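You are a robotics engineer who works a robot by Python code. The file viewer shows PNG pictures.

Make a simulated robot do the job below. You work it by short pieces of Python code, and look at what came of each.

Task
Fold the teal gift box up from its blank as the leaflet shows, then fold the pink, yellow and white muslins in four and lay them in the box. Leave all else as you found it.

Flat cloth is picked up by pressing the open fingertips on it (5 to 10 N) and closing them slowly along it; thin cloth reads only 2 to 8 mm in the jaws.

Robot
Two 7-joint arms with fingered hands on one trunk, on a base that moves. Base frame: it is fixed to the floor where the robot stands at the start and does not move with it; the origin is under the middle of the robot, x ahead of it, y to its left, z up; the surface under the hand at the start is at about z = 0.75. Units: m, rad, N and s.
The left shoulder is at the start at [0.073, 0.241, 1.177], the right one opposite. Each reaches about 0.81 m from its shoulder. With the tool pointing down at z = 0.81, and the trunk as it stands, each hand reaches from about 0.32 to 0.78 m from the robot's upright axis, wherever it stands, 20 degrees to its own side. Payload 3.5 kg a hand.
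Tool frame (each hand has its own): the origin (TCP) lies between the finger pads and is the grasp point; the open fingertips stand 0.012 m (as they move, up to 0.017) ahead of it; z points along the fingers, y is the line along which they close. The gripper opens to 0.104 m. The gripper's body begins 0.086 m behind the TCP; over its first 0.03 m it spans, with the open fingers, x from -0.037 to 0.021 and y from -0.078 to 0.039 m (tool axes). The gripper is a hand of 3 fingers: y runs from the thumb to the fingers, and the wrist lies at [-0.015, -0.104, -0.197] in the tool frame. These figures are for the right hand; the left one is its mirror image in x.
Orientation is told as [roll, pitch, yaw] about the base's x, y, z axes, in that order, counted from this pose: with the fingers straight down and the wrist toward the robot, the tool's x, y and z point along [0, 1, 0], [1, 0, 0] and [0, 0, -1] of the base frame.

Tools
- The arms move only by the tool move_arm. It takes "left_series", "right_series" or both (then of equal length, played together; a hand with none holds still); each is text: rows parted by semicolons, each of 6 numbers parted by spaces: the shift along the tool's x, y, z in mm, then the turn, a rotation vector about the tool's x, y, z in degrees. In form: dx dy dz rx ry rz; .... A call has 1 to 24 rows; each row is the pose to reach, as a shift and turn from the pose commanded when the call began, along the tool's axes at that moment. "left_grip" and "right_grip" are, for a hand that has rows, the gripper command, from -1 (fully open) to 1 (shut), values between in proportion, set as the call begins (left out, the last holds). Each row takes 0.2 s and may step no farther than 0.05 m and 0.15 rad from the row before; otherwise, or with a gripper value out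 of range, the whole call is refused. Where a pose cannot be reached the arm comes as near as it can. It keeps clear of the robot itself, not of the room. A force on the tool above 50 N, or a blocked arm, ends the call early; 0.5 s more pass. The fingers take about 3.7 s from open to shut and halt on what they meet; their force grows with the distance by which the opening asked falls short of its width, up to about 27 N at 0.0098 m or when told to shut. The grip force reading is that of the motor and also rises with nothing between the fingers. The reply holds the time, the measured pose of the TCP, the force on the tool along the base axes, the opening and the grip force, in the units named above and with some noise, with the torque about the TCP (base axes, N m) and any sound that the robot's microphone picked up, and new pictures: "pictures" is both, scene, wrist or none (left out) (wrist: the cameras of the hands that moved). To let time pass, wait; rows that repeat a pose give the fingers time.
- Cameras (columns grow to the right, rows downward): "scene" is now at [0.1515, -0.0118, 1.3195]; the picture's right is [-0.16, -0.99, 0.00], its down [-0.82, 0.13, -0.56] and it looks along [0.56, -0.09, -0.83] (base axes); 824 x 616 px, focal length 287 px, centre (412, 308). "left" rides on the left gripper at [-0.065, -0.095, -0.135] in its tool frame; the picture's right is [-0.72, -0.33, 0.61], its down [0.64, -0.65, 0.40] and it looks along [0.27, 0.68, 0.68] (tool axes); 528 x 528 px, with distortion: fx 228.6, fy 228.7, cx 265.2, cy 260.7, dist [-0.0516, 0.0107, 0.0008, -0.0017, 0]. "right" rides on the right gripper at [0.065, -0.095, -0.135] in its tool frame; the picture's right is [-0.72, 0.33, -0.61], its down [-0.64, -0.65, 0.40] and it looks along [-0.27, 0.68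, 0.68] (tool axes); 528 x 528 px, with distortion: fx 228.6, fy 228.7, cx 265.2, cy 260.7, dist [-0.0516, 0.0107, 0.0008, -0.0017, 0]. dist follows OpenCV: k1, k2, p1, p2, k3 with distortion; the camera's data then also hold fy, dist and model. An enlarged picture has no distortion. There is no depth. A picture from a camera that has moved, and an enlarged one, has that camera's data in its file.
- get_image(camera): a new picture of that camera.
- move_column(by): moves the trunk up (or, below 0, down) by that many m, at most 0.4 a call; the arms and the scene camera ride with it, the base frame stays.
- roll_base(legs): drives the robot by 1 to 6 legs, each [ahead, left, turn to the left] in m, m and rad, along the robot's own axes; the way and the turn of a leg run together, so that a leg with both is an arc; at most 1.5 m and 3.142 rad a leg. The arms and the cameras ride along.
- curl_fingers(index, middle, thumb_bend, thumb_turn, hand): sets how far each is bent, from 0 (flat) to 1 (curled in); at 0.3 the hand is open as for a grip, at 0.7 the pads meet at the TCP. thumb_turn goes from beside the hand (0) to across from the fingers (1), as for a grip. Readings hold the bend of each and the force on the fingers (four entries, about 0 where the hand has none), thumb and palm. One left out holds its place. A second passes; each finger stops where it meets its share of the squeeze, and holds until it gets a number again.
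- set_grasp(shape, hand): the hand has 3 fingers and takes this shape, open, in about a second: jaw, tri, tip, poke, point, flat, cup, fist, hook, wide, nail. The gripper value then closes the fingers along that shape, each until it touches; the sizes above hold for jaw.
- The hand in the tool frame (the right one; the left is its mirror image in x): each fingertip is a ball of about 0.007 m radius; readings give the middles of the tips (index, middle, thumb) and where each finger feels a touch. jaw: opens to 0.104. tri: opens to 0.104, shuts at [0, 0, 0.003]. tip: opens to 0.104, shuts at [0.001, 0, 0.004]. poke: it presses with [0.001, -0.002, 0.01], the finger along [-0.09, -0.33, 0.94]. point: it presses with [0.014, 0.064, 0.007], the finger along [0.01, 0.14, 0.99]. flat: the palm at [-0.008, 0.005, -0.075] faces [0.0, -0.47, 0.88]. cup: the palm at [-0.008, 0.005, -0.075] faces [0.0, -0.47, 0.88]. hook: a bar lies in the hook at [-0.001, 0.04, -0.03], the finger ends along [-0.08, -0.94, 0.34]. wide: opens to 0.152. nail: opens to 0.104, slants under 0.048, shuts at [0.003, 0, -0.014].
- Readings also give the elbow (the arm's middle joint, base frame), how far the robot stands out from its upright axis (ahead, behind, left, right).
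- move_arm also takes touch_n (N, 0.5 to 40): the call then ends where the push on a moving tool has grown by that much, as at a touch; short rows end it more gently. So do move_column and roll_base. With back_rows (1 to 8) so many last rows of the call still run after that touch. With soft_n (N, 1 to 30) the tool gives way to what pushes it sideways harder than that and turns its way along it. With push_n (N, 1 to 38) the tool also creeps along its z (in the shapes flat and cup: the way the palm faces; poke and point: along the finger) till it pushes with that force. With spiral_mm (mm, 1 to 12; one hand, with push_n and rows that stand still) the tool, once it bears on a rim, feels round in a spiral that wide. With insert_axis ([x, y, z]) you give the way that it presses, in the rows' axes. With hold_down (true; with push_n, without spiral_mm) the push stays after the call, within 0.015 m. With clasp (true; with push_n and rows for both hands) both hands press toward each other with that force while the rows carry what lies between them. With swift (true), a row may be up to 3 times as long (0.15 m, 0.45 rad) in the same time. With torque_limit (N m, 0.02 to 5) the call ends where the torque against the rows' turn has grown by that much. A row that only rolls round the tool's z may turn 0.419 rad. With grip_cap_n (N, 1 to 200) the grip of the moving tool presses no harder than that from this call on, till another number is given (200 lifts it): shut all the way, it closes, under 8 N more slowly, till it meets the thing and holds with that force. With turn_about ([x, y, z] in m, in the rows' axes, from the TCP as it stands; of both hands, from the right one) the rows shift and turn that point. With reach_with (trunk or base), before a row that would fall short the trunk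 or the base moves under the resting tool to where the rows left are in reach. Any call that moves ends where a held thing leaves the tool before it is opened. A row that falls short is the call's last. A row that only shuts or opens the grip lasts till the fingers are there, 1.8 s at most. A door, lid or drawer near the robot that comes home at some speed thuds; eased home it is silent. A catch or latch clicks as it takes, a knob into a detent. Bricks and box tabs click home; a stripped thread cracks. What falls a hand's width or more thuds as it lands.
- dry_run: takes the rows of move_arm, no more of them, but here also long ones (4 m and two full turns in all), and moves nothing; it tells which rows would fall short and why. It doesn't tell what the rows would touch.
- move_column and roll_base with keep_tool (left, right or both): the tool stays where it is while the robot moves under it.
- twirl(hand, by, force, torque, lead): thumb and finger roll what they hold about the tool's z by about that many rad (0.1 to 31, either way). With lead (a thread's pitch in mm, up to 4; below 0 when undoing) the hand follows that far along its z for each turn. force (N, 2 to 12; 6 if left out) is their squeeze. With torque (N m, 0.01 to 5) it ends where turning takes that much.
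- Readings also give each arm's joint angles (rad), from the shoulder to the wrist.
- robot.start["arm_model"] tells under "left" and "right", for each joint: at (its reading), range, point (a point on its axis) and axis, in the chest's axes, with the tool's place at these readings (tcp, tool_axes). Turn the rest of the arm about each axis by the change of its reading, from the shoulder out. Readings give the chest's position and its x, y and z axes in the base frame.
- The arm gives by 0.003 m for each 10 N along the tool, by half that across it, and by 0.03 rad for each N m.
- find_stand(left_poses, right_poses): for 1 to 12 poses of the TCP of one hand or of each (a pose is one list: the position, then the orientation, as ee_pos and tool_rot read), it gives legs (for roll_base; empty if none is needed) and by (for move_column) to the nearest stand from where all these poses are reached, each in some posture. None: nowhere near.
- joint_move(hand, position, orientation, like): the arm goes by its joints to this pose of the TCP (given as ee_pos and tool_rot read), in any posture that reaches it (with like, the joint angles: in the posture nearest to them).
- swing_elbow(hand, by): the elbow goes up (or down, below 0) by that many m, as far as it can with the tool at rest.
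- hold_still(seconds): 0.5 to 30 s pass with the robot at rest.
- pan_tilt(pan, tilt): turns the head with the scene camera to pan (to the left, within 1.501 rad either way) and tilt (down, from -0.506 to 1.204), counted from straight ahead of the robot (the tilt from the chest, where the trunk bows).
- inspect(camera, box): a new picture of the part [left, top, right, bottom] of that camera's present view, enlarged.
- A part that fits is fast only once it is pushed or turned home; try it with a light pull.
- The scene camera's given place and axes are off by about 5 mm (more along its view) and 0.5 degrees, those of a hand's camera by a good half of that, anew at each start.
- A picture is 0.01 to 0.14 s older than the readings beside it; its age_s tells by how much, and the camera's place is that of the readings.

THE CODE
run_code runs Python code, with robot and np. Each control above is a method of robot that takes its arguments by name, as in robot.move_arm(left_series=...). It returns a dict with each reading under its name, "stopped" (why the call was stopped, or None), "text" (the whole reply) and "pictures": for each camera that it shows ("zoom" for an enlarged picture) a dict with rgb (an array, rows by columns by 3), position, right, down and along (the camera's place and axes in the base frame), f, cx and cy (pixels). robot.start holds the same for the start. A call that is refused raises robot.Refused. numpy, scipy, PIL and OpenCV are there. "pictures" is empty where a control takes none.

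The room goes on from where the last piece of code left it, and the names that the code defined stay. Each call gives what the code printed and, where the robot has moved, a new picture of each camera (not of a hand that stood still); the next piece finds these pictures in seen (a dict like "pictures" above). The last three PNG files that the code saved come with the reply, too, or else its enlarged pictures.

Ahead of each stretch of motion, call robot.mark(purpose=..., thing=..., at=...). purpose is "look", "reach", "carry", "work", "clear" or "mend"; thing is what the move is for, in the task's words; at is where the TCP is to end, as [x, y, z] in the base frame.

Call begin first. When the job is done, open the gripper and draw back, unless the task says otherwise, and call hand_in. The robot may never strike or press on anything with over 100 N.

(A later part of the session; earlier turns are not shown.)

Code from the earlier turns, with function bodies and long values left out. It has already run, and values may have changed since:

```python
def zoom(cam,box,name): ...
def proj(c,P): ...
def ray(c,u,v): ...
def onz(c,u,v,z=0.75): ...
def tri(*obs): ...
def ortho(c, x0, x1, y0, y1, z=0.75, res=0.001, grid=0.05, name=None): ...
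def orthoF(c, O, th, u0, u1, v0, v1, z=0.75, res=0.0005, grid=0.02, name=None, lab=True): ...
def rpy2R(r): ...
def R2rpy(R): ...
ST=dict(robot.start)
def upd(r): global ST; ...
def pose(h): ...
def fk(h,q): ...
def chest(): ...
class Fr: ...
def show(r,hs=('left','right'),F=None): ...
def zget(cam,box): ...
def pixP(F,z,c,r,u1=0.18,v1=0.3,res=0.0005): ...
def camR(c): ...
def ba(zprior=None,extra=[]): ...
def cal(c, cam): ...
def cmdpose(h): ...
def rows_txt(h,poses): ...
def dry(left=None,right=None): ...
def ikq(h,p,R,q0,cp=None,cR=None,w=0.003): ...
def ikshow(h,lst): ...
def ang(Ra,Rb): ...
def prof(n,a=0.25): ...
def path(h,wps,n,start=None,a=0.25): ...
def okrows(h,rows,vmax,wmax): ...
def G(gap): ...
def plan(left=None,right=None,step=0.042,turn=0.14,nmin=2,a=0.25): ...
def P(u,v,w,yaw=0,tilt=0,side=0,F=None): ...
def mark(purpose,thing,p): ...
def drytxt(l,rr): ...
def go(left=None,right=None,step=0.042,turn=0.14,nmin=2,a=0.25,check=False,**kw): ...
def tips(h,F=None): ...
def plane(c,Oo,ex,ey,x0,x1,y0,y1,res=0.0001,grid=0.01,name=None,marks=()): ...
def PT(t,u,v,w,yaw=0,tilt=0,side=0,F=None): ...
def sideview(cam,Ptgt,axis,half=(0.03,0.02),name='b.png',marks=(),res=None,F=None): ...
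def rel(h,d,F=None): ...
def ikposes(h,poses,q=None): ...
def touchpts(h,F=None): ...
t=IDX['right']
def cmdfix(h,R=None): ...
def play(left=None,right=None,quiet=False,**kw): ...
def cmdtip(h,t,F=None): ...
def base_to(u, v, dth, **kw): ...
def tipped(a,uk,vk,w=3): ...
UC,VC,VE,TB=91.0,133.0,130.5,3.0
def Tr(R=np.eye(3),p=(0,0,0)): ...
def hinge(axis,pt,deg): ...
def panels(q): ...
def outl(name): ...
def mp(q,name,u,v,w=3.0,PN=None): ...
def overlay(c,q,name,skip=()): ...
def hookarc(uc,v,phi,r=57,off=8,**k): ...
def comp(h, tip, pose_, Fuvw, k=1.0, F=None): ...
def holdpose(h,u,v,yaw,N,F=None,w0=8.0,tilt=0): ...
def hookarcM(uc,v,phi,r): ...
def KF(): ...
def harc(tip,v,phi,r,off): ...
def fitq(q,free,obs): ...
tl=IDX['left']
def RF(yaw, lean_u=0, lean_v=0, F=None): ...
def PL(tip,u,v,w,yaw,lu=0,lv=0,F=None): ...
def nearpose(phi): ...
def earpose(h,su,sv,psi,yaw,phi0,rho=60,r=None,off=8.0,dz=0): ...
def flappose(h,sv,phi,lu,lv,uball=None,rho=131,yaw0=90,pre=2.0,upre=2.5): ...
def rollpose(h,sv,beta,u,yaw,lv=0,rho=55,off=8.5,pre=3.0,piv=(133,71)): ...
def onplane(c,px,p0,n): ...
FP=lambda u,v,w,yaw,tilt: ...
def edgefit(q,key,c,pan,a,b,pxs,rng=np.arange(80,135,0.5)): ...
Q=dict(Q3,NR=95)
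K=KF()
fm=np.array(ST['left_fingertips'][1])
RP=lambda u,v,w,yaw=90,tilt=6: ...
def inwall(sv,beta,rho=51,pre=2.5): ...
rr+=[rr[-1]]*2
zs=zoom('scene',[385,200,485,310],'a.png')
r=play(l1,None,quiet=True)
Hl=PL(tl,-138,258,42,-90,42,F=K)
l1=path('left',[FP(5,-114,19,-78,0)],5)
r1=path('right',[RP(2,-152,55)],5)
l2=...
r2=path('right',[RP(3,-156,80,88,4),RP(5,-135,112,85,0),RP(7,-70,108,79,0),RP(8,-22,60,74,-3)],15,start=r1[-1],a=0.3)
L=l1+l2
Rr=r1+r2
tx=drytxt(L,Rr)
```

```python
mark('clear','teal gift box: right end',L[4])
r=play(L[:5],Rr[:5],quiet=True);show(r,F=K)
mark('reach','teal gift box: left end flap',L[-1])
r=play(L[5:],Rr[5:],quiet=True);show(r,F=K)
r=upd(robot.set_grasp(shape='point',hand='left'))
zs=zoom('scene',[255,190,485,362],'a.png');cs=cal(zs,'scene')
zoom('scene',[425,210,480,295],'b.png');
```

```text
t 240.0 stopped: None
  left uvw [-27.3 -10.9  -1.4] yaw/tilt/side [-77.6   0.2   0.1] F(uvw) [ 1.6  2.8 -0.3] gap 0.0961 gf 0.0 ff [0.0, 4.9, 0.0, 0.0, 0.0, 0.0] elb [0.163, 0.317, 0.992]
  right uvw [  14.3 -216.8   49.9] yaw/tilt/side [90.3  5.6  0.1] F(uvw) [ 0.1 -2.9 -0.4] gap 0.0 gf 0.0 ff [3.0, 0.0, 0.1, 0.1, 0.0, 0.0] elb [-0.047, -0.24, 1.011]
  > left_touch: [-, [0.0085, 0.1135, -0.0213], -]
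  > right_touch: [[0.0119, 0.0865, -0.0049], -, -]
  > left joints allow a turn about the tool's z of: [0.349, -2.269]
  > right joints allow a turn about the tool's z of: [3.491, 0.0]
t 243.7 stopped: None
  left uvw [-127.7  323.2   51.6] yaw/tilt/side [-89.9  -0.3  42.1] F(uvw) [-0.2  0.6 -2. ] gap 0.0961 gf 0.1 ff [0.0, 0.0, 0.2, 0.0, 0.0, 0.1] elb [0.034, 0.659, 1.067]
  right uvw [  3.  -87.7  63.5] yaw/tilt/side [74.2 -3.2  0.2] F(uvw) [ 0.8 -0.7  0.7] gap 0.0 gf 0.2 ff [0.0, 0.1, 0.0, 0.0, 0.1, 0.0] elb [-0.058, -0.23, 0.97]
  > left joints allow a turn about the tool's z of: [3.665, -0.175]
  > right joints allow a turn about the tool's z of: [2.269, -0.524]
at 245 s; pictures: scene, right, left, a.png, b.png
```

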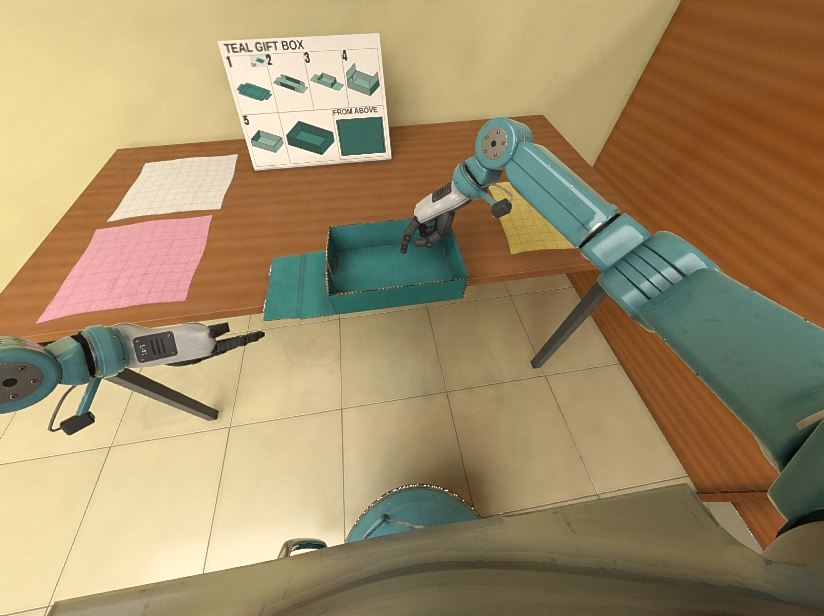

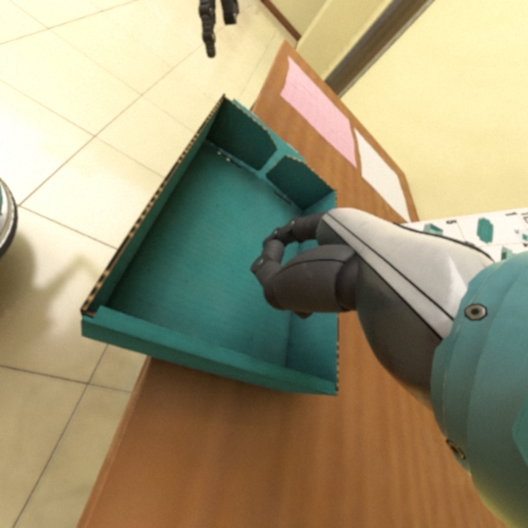

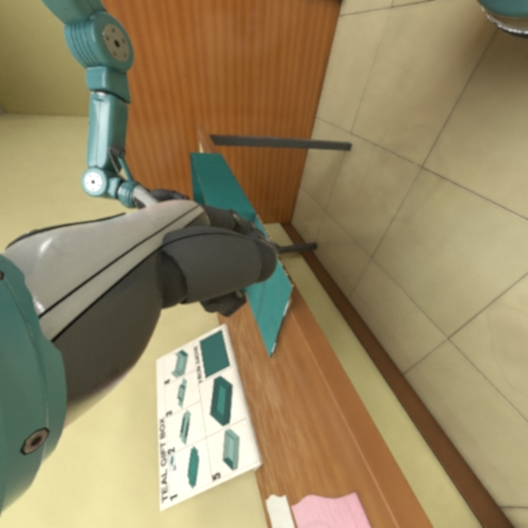

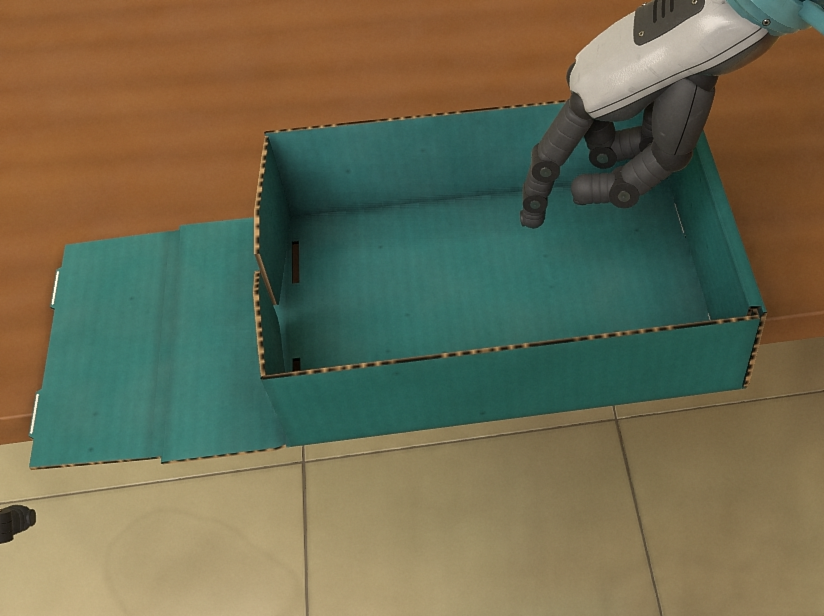

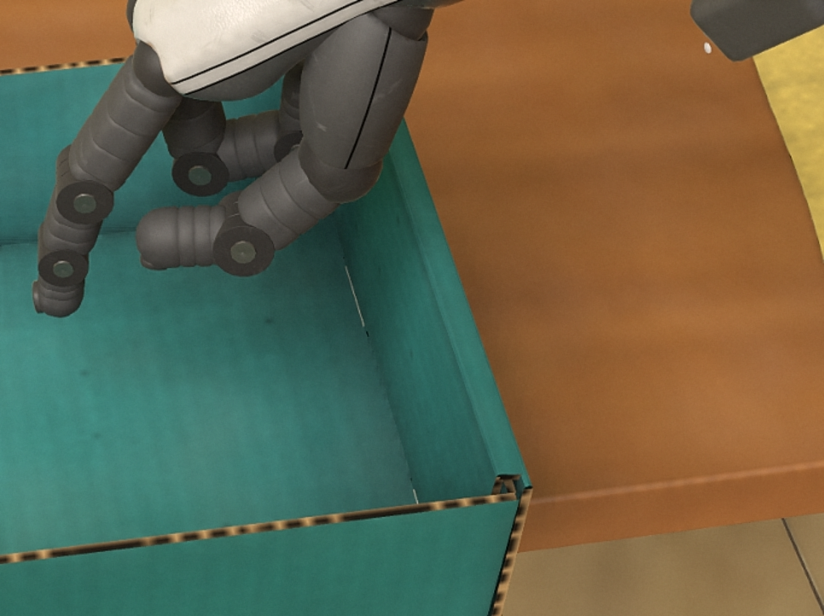

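```python
obs=[(cs,('F',159.5,VE,1.5),(266,132)),(cs,('N',-159.5,-VE,1.5),(760,317)),(cs,('N',-159.5,VE,1.5),(263,377)),(cs,('floor',-92.5,-VE,0),(745,387)),(cs,('Li',86,274,3),(65,245)),
 (cs,('Li',-86,274,1.5),(30,468)),(cs,('L',-93,202.5,1.5),(162,462)),(cs,('L',93,202.5,3),(181,225))]
Q=fitq(dict(Q,R=90,Rb=90,Ri=90,NR=90,FR=90,v=-62),['u','v','th','N','F'],obs);print(Q);K=KF()
overlay(cs,Q,'a.png',skip=('R','Rb','Ri','NR','FR'))
zoom('scene',[215,28,400,175],'b.png');
```

```text
res mm [-0.4 -0.   1.1 -0.7 -0.5  0.3 -1.8  0.7  1.3 -0.4  1.2  0.5  0.   0.3 -1.  -0.4]
{'u': 45.52, 'v': -61.94, 'w': 0, 'th': -0.19, 'F': 88.46, 'FL': 84, 'FR': 90, 'N': 85.72, 'NL': 84, 'NR': 90, 'R': 90, 'Rb': 90, 'Ri': 90}
at 245 s; pictures: a.png, b.png
```

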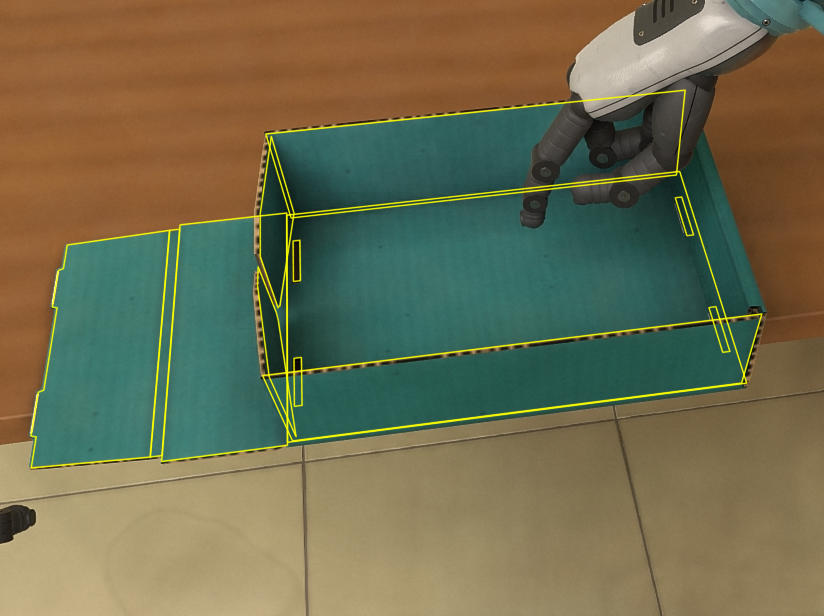

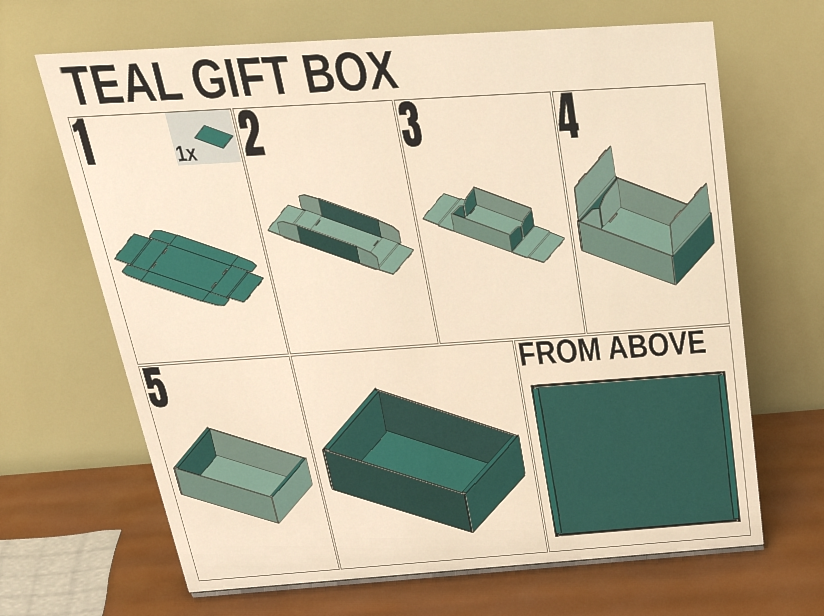

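```python
Hr=holdpose('right',8,2,74,19,F=K,tilt=-3)
rr=path('right',[RP(8,0,22,74,-3)],4,a=0.3);rr+=path('right',[Hr],4,start=rr[-1])
l1=path('left',[PL(tl,-125,262,0,-90,46,F=K),PL(tl,-102,264,-19,-90,48,F=K),PL(tl,-84,264,-18,-90,48,F=K)],8)
tx=drytxt(l1,rr);print(okrows('left',l1,0.05,0.15),okrows('right',rr,0.05,0.15),tx.split('\n')[0]);assert 'every row is in reach' in tx
sched=[(0,48,0),(2,48,0),(6,48,1),(12,48,4),(19,48,8),(27,48,12),(35,48,17),(43,47,21),(50,45,25),(54,44,27)]
st2=[(58,40,27,-76),(64,34,24,-69),(70,27,20,-61),(76,20,16,-53),(81,13,12,-46),(85,7,9,-41),(88,2,6,-38)]
fl=[flappose('left',1,*s) for s in sched]+[flappose('left',1,a,b,c,uball=d) for a,b,c,d in st2]
print(drytxt(l1[::2]+l1[-1:]+fl,None).split('\n')[0]);print([tuple(np.round(K.inv(p+R@tl)*1000)) for p,R in fl])
mark('reach','teal gift box: left end flap',l1[-1])
r=play(l1,rr,quiet=True);show(r,F=K);print(tips('left',K)[0],tips('right',K)[0])
zs=zoom('scene',[215,270,315,345],'a.png')
```

```text
True True every row is in reach
every row is in reach
[(np.float64(-80.0), np.float64(262.0), np.float64(-12.0)), (np.float64(-80.0), np.float64(262.0), np.float64(-8.0)), (np.float64(-80.0), np.float64(262.0), np.float64(1.0)), (np.float64(-79.0), np.float64(260.0), np.float64(15.0)), (np.float64(-79.0), np.float64(255.0), np.float64(31.0)), (np.float64(-78.0), np.float64(248.0), np.float64(48.0)), (np.float64(-78.0), np.float64(239.0), np.float64(64.0)), (np.float64(-76.0), np.float64(228.0), np.float64(78.0)), (np.float64(-75.0), np.float64(216.0), np.float64(90.0)), (np.float64(-75.0), np.float64(209.0), np.float64(96.0)), (np.float64(-76.0), np.float64(204.0), np.float64(102.0)), (np.float64(-69.0), np.float64(193.0), np.float64(109.0)), (np.float64(-61.0), np.float64(181.0), np.float64(115.0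)), (np.float64(-53.0), np.float64(169.0), np.float64(119.0)), (np.float64(-46.0), np.float64(159.0), np.float64(122.0)), (np.float64(-41.0), np.float64(150.0), np.float64(123.0)), (np.float64(-38.0), np.float64(144.0), np.float64(124.0))]
t 247.4 stopped: None
  left uvw [-74.6 329.   -6.4] yaw/tilt/side [-90.   -0.3  48.1] F(uvw) [-0.5  0.8 -3.2] gap 0.0 gf 0.1 ff [0.0, 0.1, 0.0, 0.0, 0.0, 0.1] elb [0.063, 0.627, 1.012]
  right uvw [  2.7 -68.    7.5] yaw/tilt/side [74.  -0.2  0.2] F(uvw) [-2.1 -6.  21. ] gap 0.0 gf 0.1 ff [20.2, 0.1, 0.1, 0.0, 0.0, 0.1] elb [-0.062, -0.213, 0.944]
  > right_touch: [[0.0163, 0.0679, 0.0043], -, -]
  > left joints allow a turn about the tool's z of: [3.665, -1.92]
  > right joints allow a turn about the tool's z of: [2.793, -0.349]
[-84.1693 266.8017 -16.9266] [ 6.4899 -2.5337  7.2656]
at 247 s; pictures: scene, right, left, a.png
```

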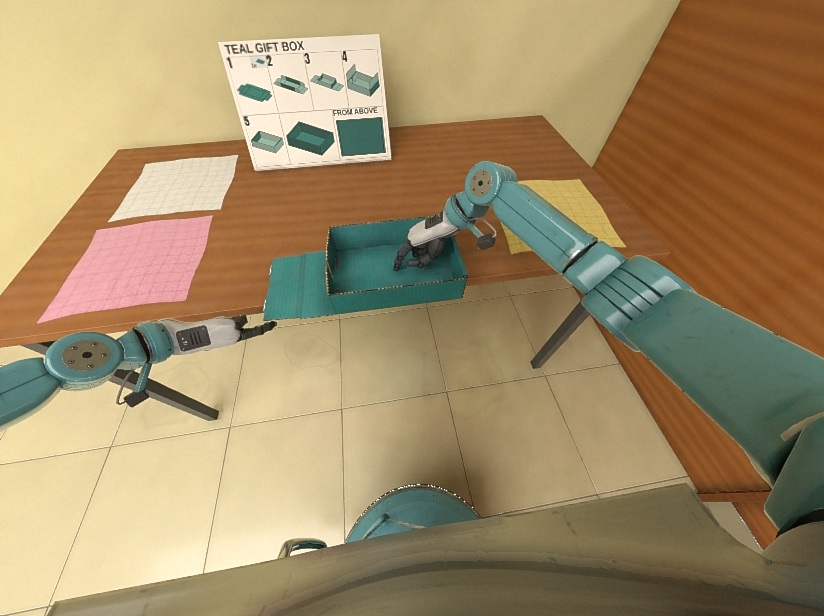

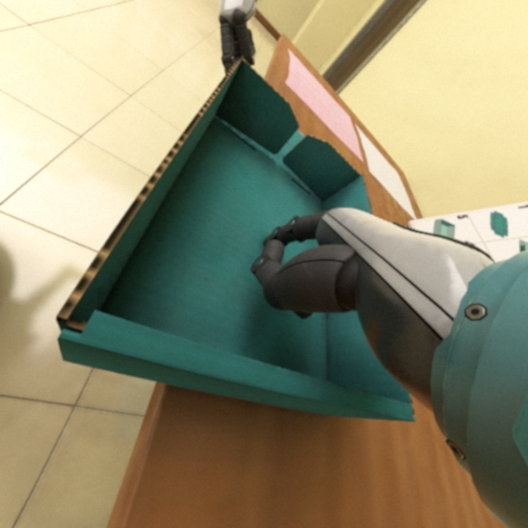

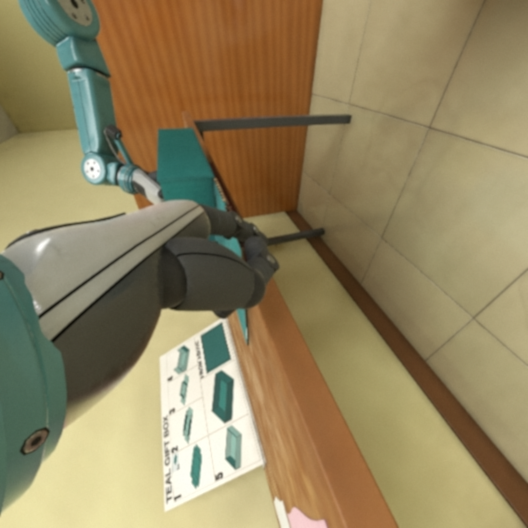

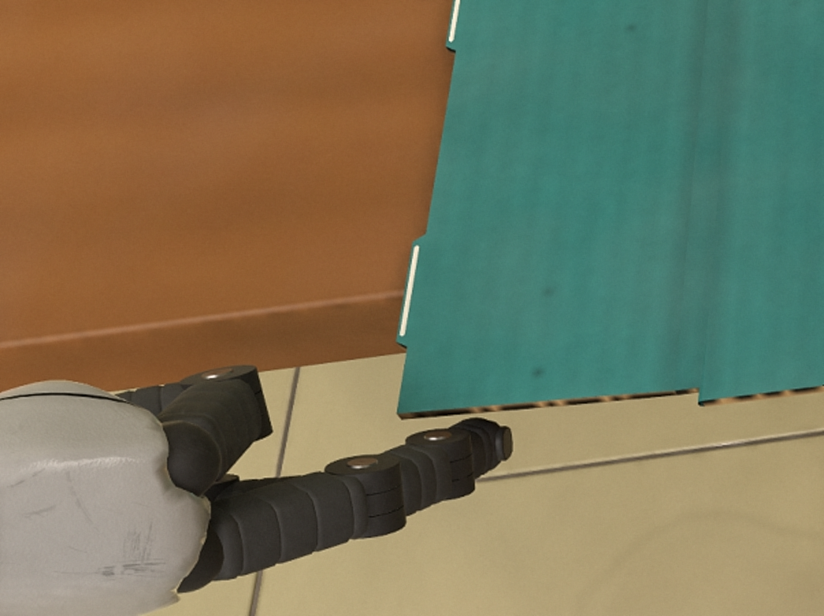

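```python
print(ST['left_fingertips'][0],tl)
fl=[flappose('left',1,*s,rho=129) for s in sched]
tx=drytxt(fl,None);print(okrows('left',fl,0.05,0.15),tx.split('\n')[0]);assert 'every row is in reach' in tx
mark('work','teal gift box: left end flap',flappose('left',1,88,2,6,uball=-38))
r=play(fl,None,quiet=True);show(r,F=K);print(tips('left',K)[0],tips('right',K)[0])
zs=zoom('scene',[240,200,400,330],'a.png');cs=cal(zs,'scene');overlay(cs,dict(Q,L=52),'a.png',skip=('R','Rb','Ri','NR','FR'))
```

```text
[-0.014, 0.0623, -0.0003] [-0.0135  0.0644  0.    ]
True every row is in reach
t 250.1 stopped: None
  left uvw [-53.5 268.2  78.3] yaw/tilt/side [-100.8   23.9   47.1] F(uvw) [ 0.5  2.8 -6.2] gap 0.0961 gf 0.1 ff [1.3, 0.1, 0.0, 0.0, 0.0, 0.1] elb [0.07, 0.604, 0.973]
  right uvw [  3.  -67.1   7.9] yaw/tilt/side [74.  -0.2  0.2] F(uvw) [-1.4 -4.2 19.9] gap 0.0 gf 0.1 ff [19.6, 0.0, 0.0, 0.0, 0.0, 0.0] elb [-0.062, -0.213, 0.944]
  > left_touch: [[-0.0089, 0.0688, -0.0033], -, -]
  > right_touch: [[0.0159, 0.0682, 0.0055], -, -]
  > left joints allow a turn about the tool's z of: [3.84, -2.269]
[-72.3097 210.1166  95.3186] [ 6.5286 -2.8548  8.3691]
at 250 s; pictures: scene, left, a.png
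```

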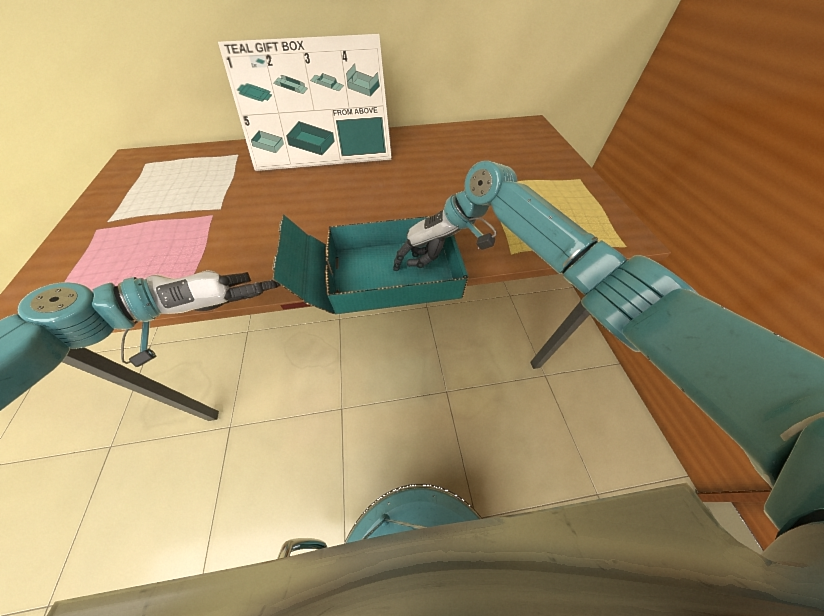

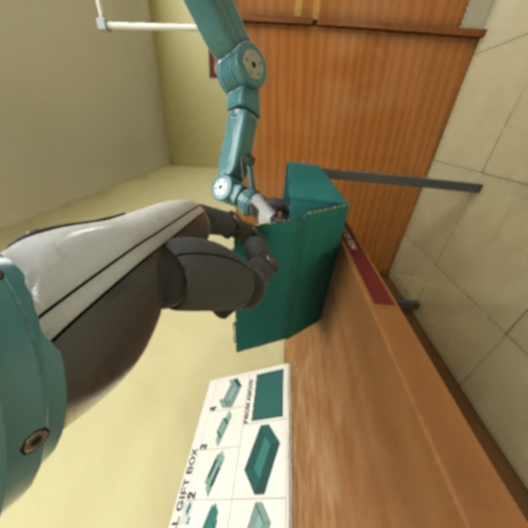

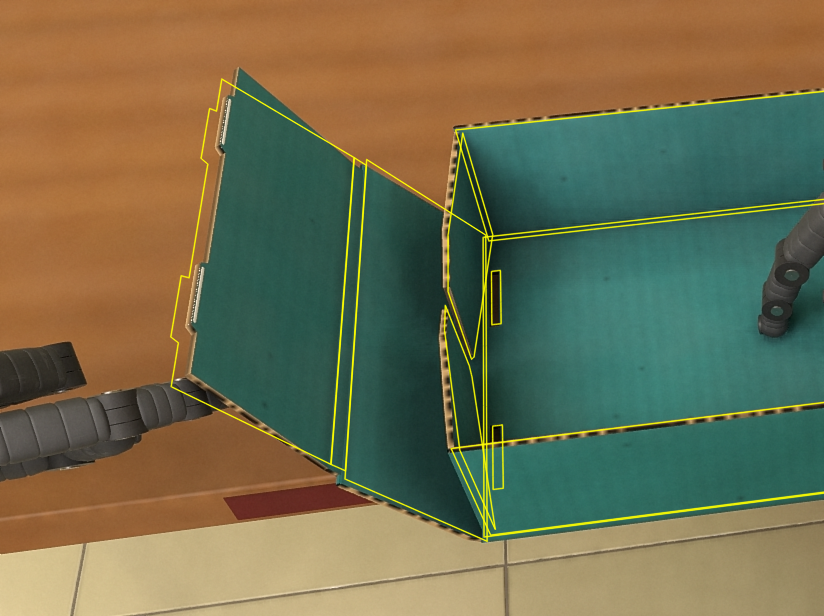

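```python
fl=[flappose('left',1,a,b,c,uball=d,rho=129) for a,b,c,d in st2]
fl+=[rollpose('left',1,b,-38,-88,lv=lv) for b,lv in((6,3),(16,1),(27,0),(38,0),(48,0),(55,0))]
tx=drytxt(fl,None);print(okrows('left',fl,0.05,0.15),tx.split('\n')[0]);assert 'every row is in reach' in tx
print([tuple(np.round(K.inv(p+R@tl)*1000)) for p,R in fl])
assert okrows('left',fl,0.05,0.15)
r=play(fl,None,quiet=True);show(r,F=K);print(tips('left',K)[0],tips('right',K)[0])
zs=zoom('scene',[280,195,420,320],'a.png');cs=cal(zs,'scene')
zoom('right',[190,20,390,220],'b.png');
```

```text
True every row is in reach
[(np.float64(-76.0), np.float64(203.0), np.float64(101.0)), (np.float64(-69.0), np.float64(192.0), np.float64(107.0)), (np.float64(-61.0), np.float64(180.0), np.float64(113.0)), (np.float64(-53.0), np.float64(169.0), np.float64(117.0)), (np.float64(-46.0), np.float64(158.0), np.float64(120.0)), (np.float64(-41.0), np.float64(150.0), np.float64(121.0)), (np.float64(-38.0), np.float64(144.0), np.float64(122.0)), (np.float64(-38.0), np.float64(133.0), np.float64(126.0)), (np.float64(-38.0), np.float64(123.0), np.float64(125.0)), (np.float64(-38.0), np.float64(113.0), np.float64(123.0)), (np.float64(-38.0), np.float64(103.0), np.float64(118.0)), (np.float64(-38.0), np.float64(96.0), np.float64(112.0)), (np.float64(-38.0), np.float64(91.0), np.float64(107.0))]
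t 253.1 stopped: None
  left uvw [-26.5 156.6 109.2] yaw/tilt/side [-88.   -0.1   0. ] F(uvw) [0.6 2.5 1.4] gap 0.0 gf 0.1 ff [2.5, 0.0, 0.0, 0.0, 0.0, 0.0] elb [0.187, 0.435, 1.055]
  right uvw [  2.8 -66.8   8.1] yaw/tilt/side [74.  -0.2  0.2] F(uvw) [-1.4 -3.3 20.5] gap 0.0 gf 0.1 ff [19.6, 0.0, 0.0, 0.1, 0.1, 0.0] elb [-0.062, -0.214, 0.943]
  > left_touch: [[-0.0113, 0.0706, 0.0037], -, -]
  > right_touch: [[0.0158, 0.0665, 0.0054], -, -]
  > left joints allow a turn about the tool's z of: [0.873, -3.665]
[-38.8849  92.2033 110.1722] [ 6.7672 -2.5258  7.2669]
at 253 s; pictures: scene, left, a.png, b.png
```

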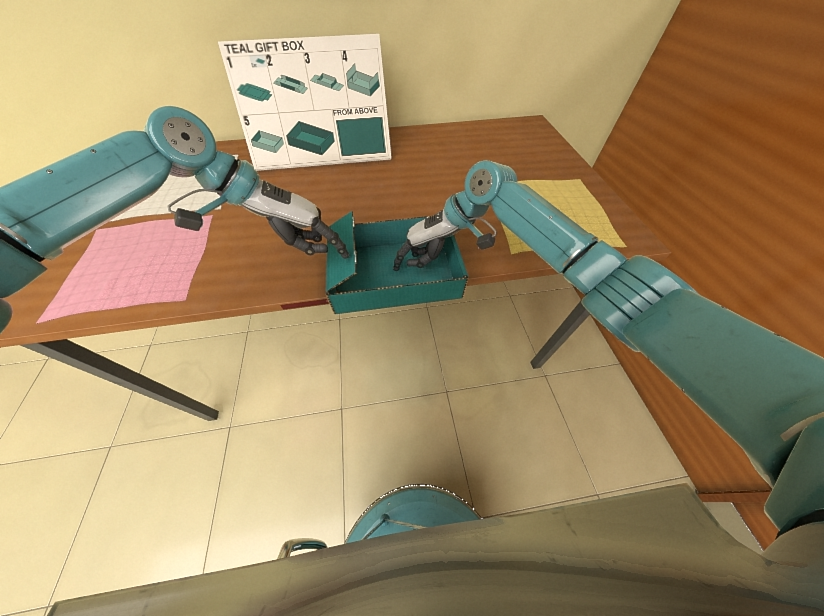

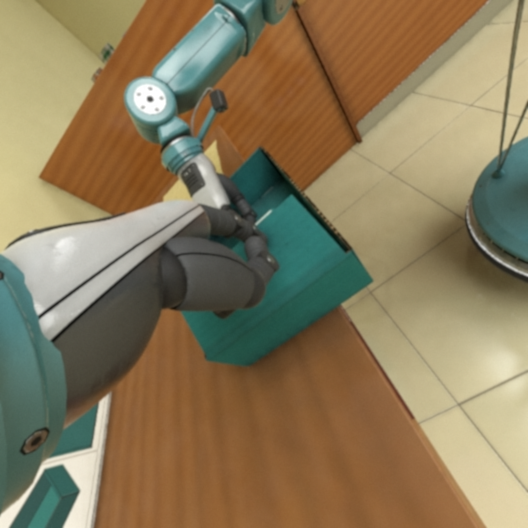

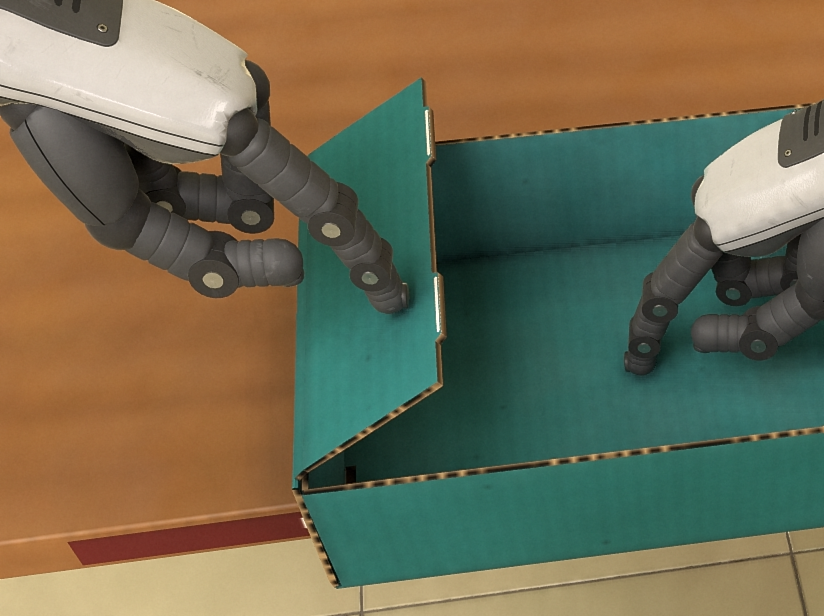

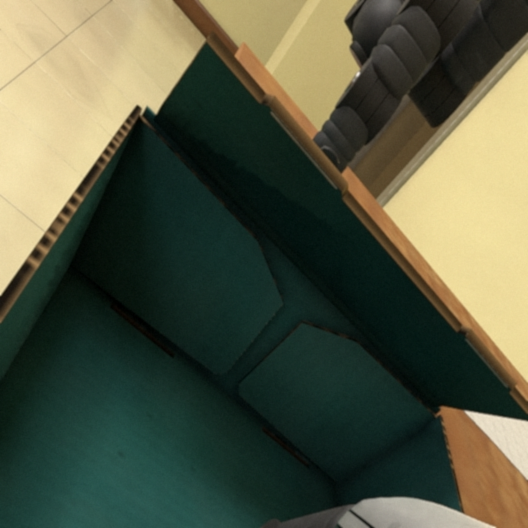

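```python
fl=[rollpose('left',1,b,-38,-88) for b in 55+(92-55)*np.array(prof(7))]
fl[-1]=PT(tl,-38,78,72,-88,0,F=K)
tx=drytxt(fl,None);assert 'every row is in reach' in tx
r=play(fl,None,quiet=True);show(r,['left'],F=K);print(tips('left',K)[0])
zoom('right',[190,20,390,220],'b.png');
fr=np.array([-0.011,0.1062,-0.0197]);FR_=lambda u,v,w,yaw=78,tilt=0:PT(fr,u,v,w,yaw,tilt,F=K)
r1=path('right',[RP(7,0,11,74,0)],6)
r2=path('right',[RP(3,-3,40,76,0),FR_(8,40,102)],5,start=r1[-1])
tx=drytxt(None,r1+r2);print(okrows('right',r1+r2,0.05,0.15),tx.split('\n')[0]);assert 'every row is in reach' in tx
print(np.round(K.inv(r2[-1][0]+r2[-1][1]@t)*1000))
mark('reach','teal gift box: left inner wall',FR_(8,76,70))
r=play(None,r1+r2,quiet=True);show(r,F=K)
r=upd(robot.set_grasp(shape='flat',hand='right'))
zs=zoom('scene',[280,195,480,345],'a.png');cs=cal(zs,'scene');overlay(cs,dict(Q,L=91,Lb=48,Li=48),'a.png',skip=('R','Rb','Ri','NR','FR','NL','FL'))
```

```text
t 255.1 stopped: None
  left uvw [-27.3 142.6  73.6] yaw/tilt/side [-88.1  -0.    0. ] F(uvw) [-0.   0.4  1.8] gap 0.0961 gf 0.0 ff [2.2, 0.1, 0.1, 0.1, 0.0, 0.1] elb [0.185, 0.425, 1.036]
  > left_touch: [[-0.0136, 0.0637, 0.0035], -, -]
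  > right_touch: [[0.0152, 0.0671, 0.0048], -, -]
  > left joints allow a turn about the tool's z of: [0.698, -3.491]
[-38.3661  78.1124  74.    ]
True every row is in reach
[-25.   4.  82.]
t 257.8 stopped: None
  left uvw [-26.3 143.1  72.8] yaw/tilt/side [-88.1  -0.   -0.1] F(uvw) [-0.4 -0.8  1.4] gap 0.0 gf 0.0 ff [2.1, 0.1, 0.0, 0.0, 0.0, 0.0] elb [0.184, 0.424, 1.037]
  right uvw [-24.8 -61.5  82.8] yaw/tilt/side [77.9 -0.2 -0.2] F(uvw) [ 0.9 -0.2  0.2] gap 0.0961 gf 0.1 ff [0.0, 0.0, 0.0, 0.0, 0.1, 0.0] elb [-0.069, -0.238, 0.963]
  > left_touch: [[-0.0146, 0.0621, 0.0059], -, -]
  > right joints allow a turn about the tool's z of: [3.316, -0.873]
at 259 s; pictures: scene, right, left, b.png, a.png
```

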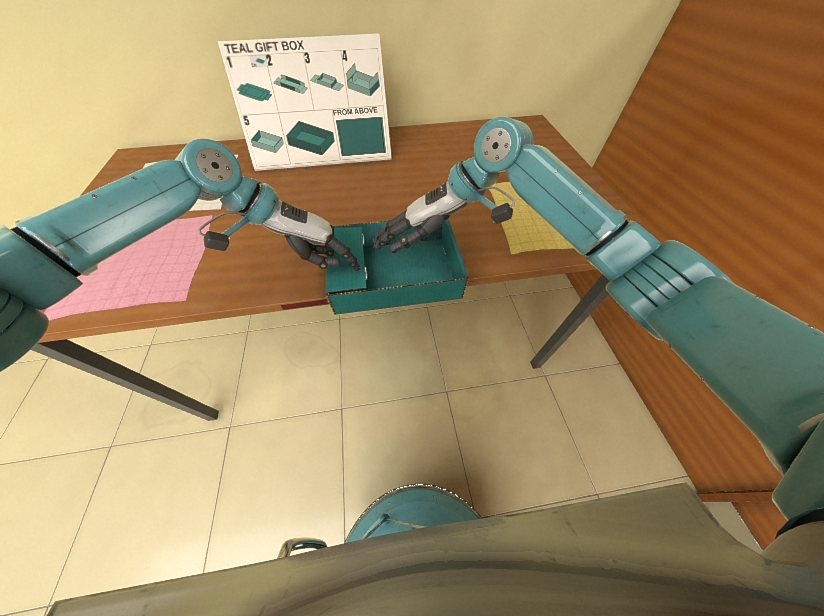

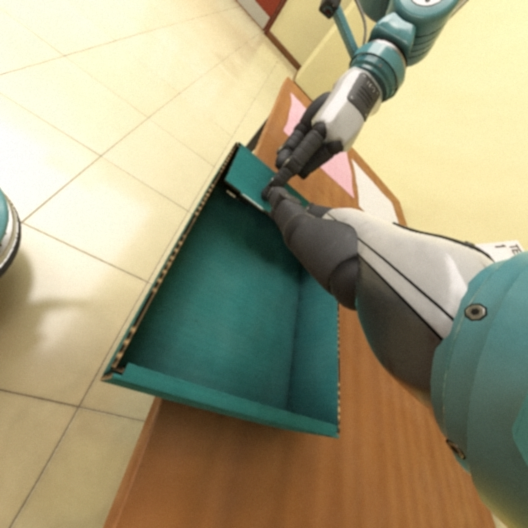

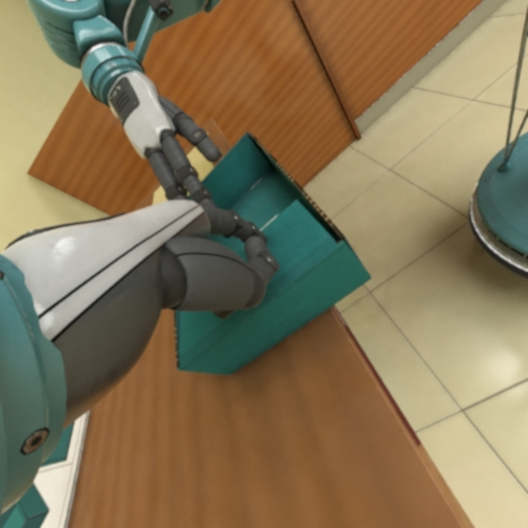

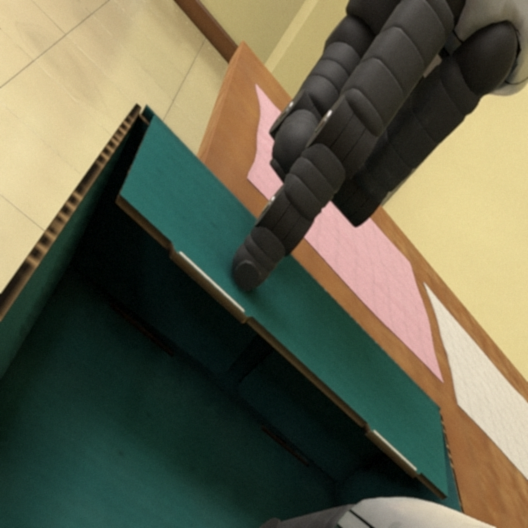

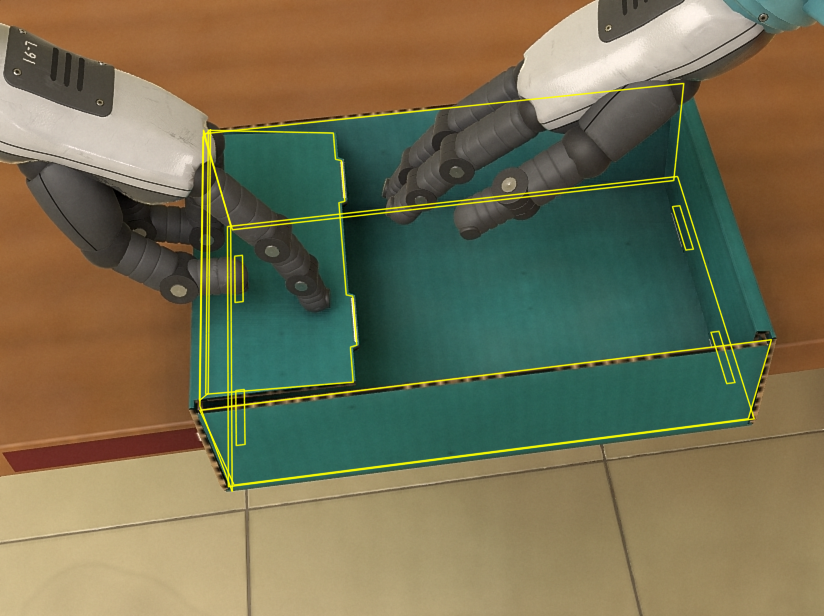

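```python
LP=lambda u,v,w,yaw=-90,tilt=6:PT(tl,u,v,w,yaw,tilt,F=K)
r1=path('right',[FR_(8,68,90),FR_(8,75,78),FR_(8,76,70.5)],5)
l1=path('left',[LP(-36,88,86,-88,0),LP(-24,132,93,-89,3),LP(-8,153,76),LP(0,150,58),LP(2,139,55)],9,a=0.22)
L=[cmdpose('left')]*5+l1;Rr=r1+[r1[-1]]*9
tx=drytxt(L,Rr);print(okrows('left',L,0.05,0.15),okrows('right',Rr,0.05,0.15),tx.split('\n')[0]);assert 'every row is in reach' in tx
r=play(L,Rr,quiet=True);show(r,F=K);print(tips('right',K)[1],tips('left',K)[0],ST['right_fingertips'])
zs=zoom('scene',[280,195,480,345],'a.png');cs=cal(zs,'scene');overlay(cs,dict(Q,L=90,Lb=51,Li=51),'a.png',skip=('R','Rb','Ri','NR','FR','NL','FL'))
```

```text
True True every row is in reach
t 262.1 stopped: None
  left uvw [ 16.9 203.7  48.5] yaw/tilt/side [-90.1   5.9   0.1] F(uvw) [-0.1  2.5 -0.4] gap 0.0961 gf 0.1 ff [1.7, 0.1, 0.1, 0.0, 0.0, 0.1] elb [0.182, 0.399, 1.02]
  right uvw [-24.8 -25.4  51.4] yaw/tilt/side [77.8  0.1 -0.2] F(uvw) [ 0.7 -1.1  1.9] gap 0.0961 gf 0.0 ff [0.0, 1.5, 0.0, 0.0, 0.1, 0.0] elb [-0.06, -0.215, 0.95]
  > left_touch: [[-0.011, 0.068, 0.0039], -, -]
  > right_touch: [-, [-0.011, 0.1066, -0.0119], -]
  > left joints allow a turn about the tool's z of: [0.175, -3.491]
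  > right joints allow a turn about the tool's z of: [2.618, -0.698]
[ 7.6688 74.9967 69.6522] [  2.4625 142.8634  54.1569] [[0.0123, 0.0961, -0.025], [-0.0106, 0.105, -0.018], [0.0411, 0.0574, -0.0469]]
at 262 s; pictures: scene, right, left, a.png
```

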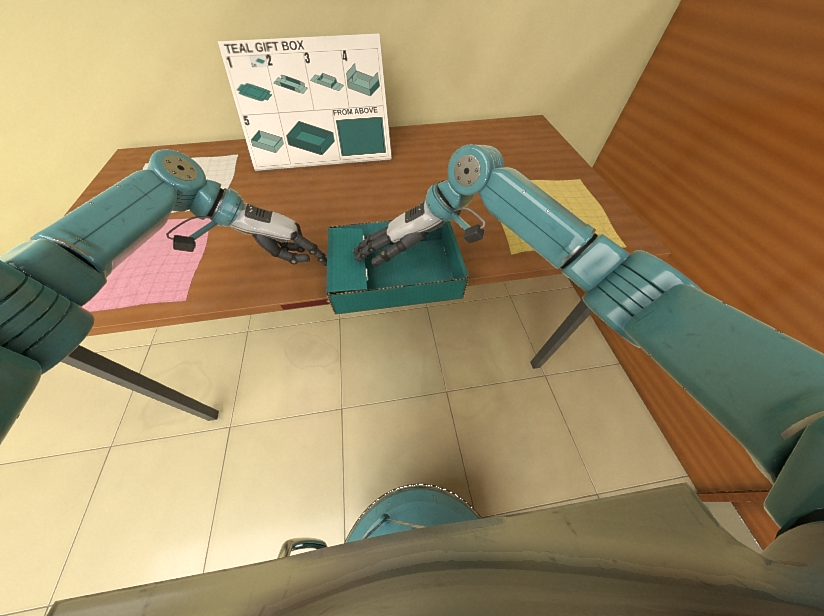

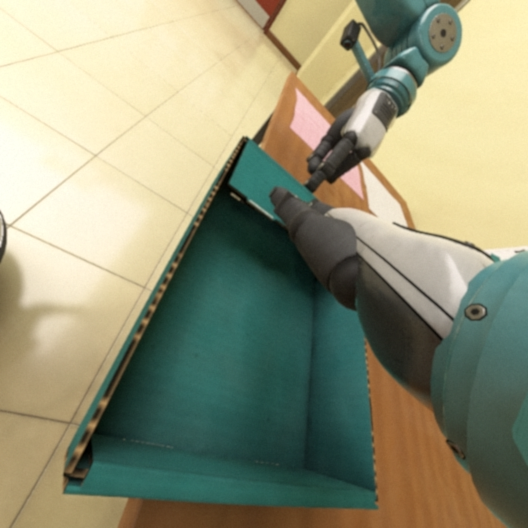

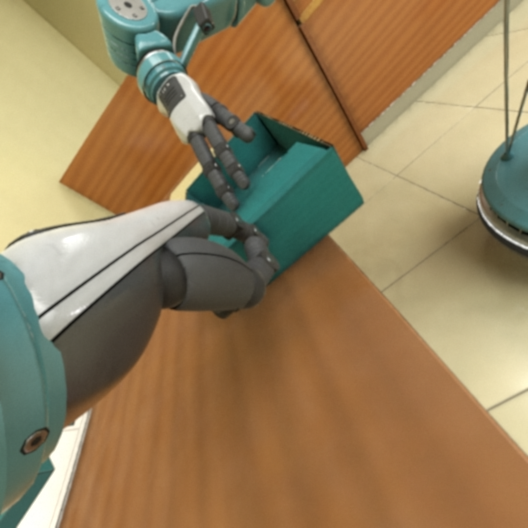

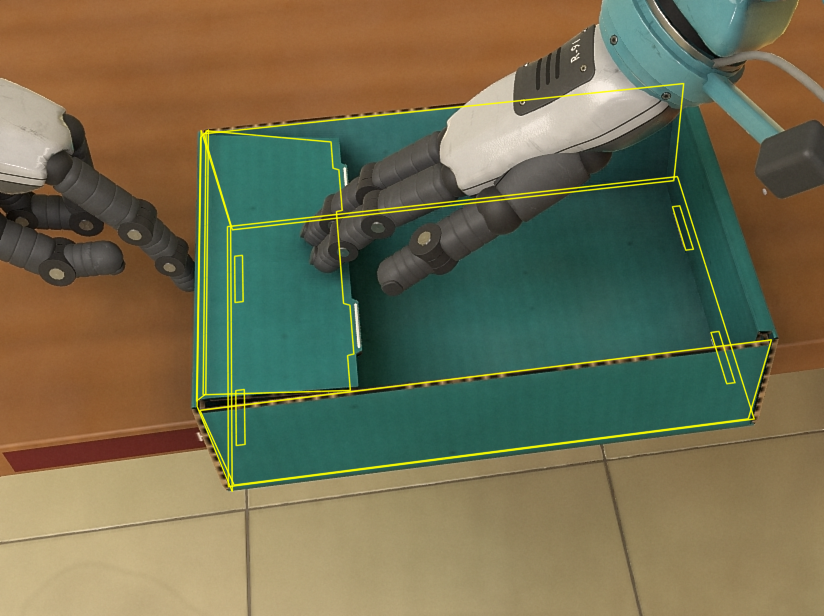

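```python
bs=103+(166-103)*np.array(prof(12,0.25))[:10]/prof(12,0.25)[9]
r1=[FR_(8-4*(b-103)/63,*inwall(1,b)) for b in bs]
r1+=[FR_(3.5,114,22.3),FR_(3,119,22),FR_(3,124,21.5),FR_(3,128,21),FR_(3,130.5,20.5)]
r1+=[FR_(3,130.5,w) for w in(18.5,15,11.5,8,5.5,4.5)]
vs=[139,139,139,138.8,138.5,138.2,137.7,137,136.2,135.3,134.2,133,131.8,130.8,130]+[130,129.8,129.4,129,128.6,128.5]
l1=[LP(2,v,55) for v in vs]
print([tuple(np.round(K.inv(p+R@fr)*1000)[1:]) for p,R in r1])
tx=drytxt(l1,r1);print(len(l1),len(r1),tx.split('\n')[0]);assert 'every row is in reach' in tx
mark('work','teal gift box: left inner wall, tabs into their slots',r1[-1])
r=play(l1,r1,quiet=True);show(r,F=K);print(tips('right',K)[1],tips('left',K)[0])
zoom('scene',[305,210,405,320],'a.png');zoom('right',[190,110,330,250],'b.png');
```

```text
[(np.float64(77.0), np.float64(68.0)), (np.float64(78.0), np.float64(64.0)), (np.float64(79.0), np.float64(58.0)), (np.float64(81.0), np.float64(51.0)), (np.float64(84.0), np.float64(45.0)), (np.float64(88.0), np.float64(40.0)), (np.float64(93.0), np.float64(35.0)), (np.float64(98.0), np.float64(30.0)), (np.float64(103.0), np.float64(26.0)), (np.float64(109.0), np.float64(24.0)), (np.float64(114.0), np.float64(22.0)), (np.float64(119.0), np.float64(22.0)), (np.float64(124.0), np.float64(21.0)), (np.float64(128.0), np.float64(21.0)), (np.float64(130.0), np.float64(20.0)), (np.float64(130.0), np.float64(18.0)), (np.float64(130.0), np.float64(15.0)), (np.float64(130.0), np.float64(11.0)), (np.float64(130.0), np.float64(8.0)), (np.float64(130.0), np.float64(5.0)), (np.float64(130.0), np.float64(4.0))]
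21 21 every row is in reach
t 266.9 stopped: None
  left uvw [ 17.1 203.2  47.2] yaw/tilt/side [-89.9   5.2   0.2] F(uvw) [ 1.4 22.8 -1.1] gap 0.0 gf 0.0 ff [22.5, 0.1, 0.0, 0.0, 0.0, 0.1] elb [0.182, 0.398, 1.019]
  right uvw [-27.5  20.5 -13.2] yaw/tilt/side [76.5  1.2  0. ] F(uvw) [ -0.3 -22.3   8.3] gap 0.0961 gf 0.0 ff [0.1, 25.4, 0.0, 0.0, 0.0, 0.0] elb [-0.054, -0.176, 0.926]
  > left_touch: [[-0.0099, 0.0682, 0.006], -, -]
  > right_touch: [-, [-0.0052, 0.1105, -0.0159], -]
  > left joints allow a turn about the tool's z of: [0.175, -3.316]
  > right joints allow a turn about the tool's z of: [2.618, -0.524]
  > heard: click, click
[  5.3507 118.7861   7.6734] [  4.4731 141.7446  51.4523]
at 267 s; pictures: scene, right, left, a.png, b.png
```

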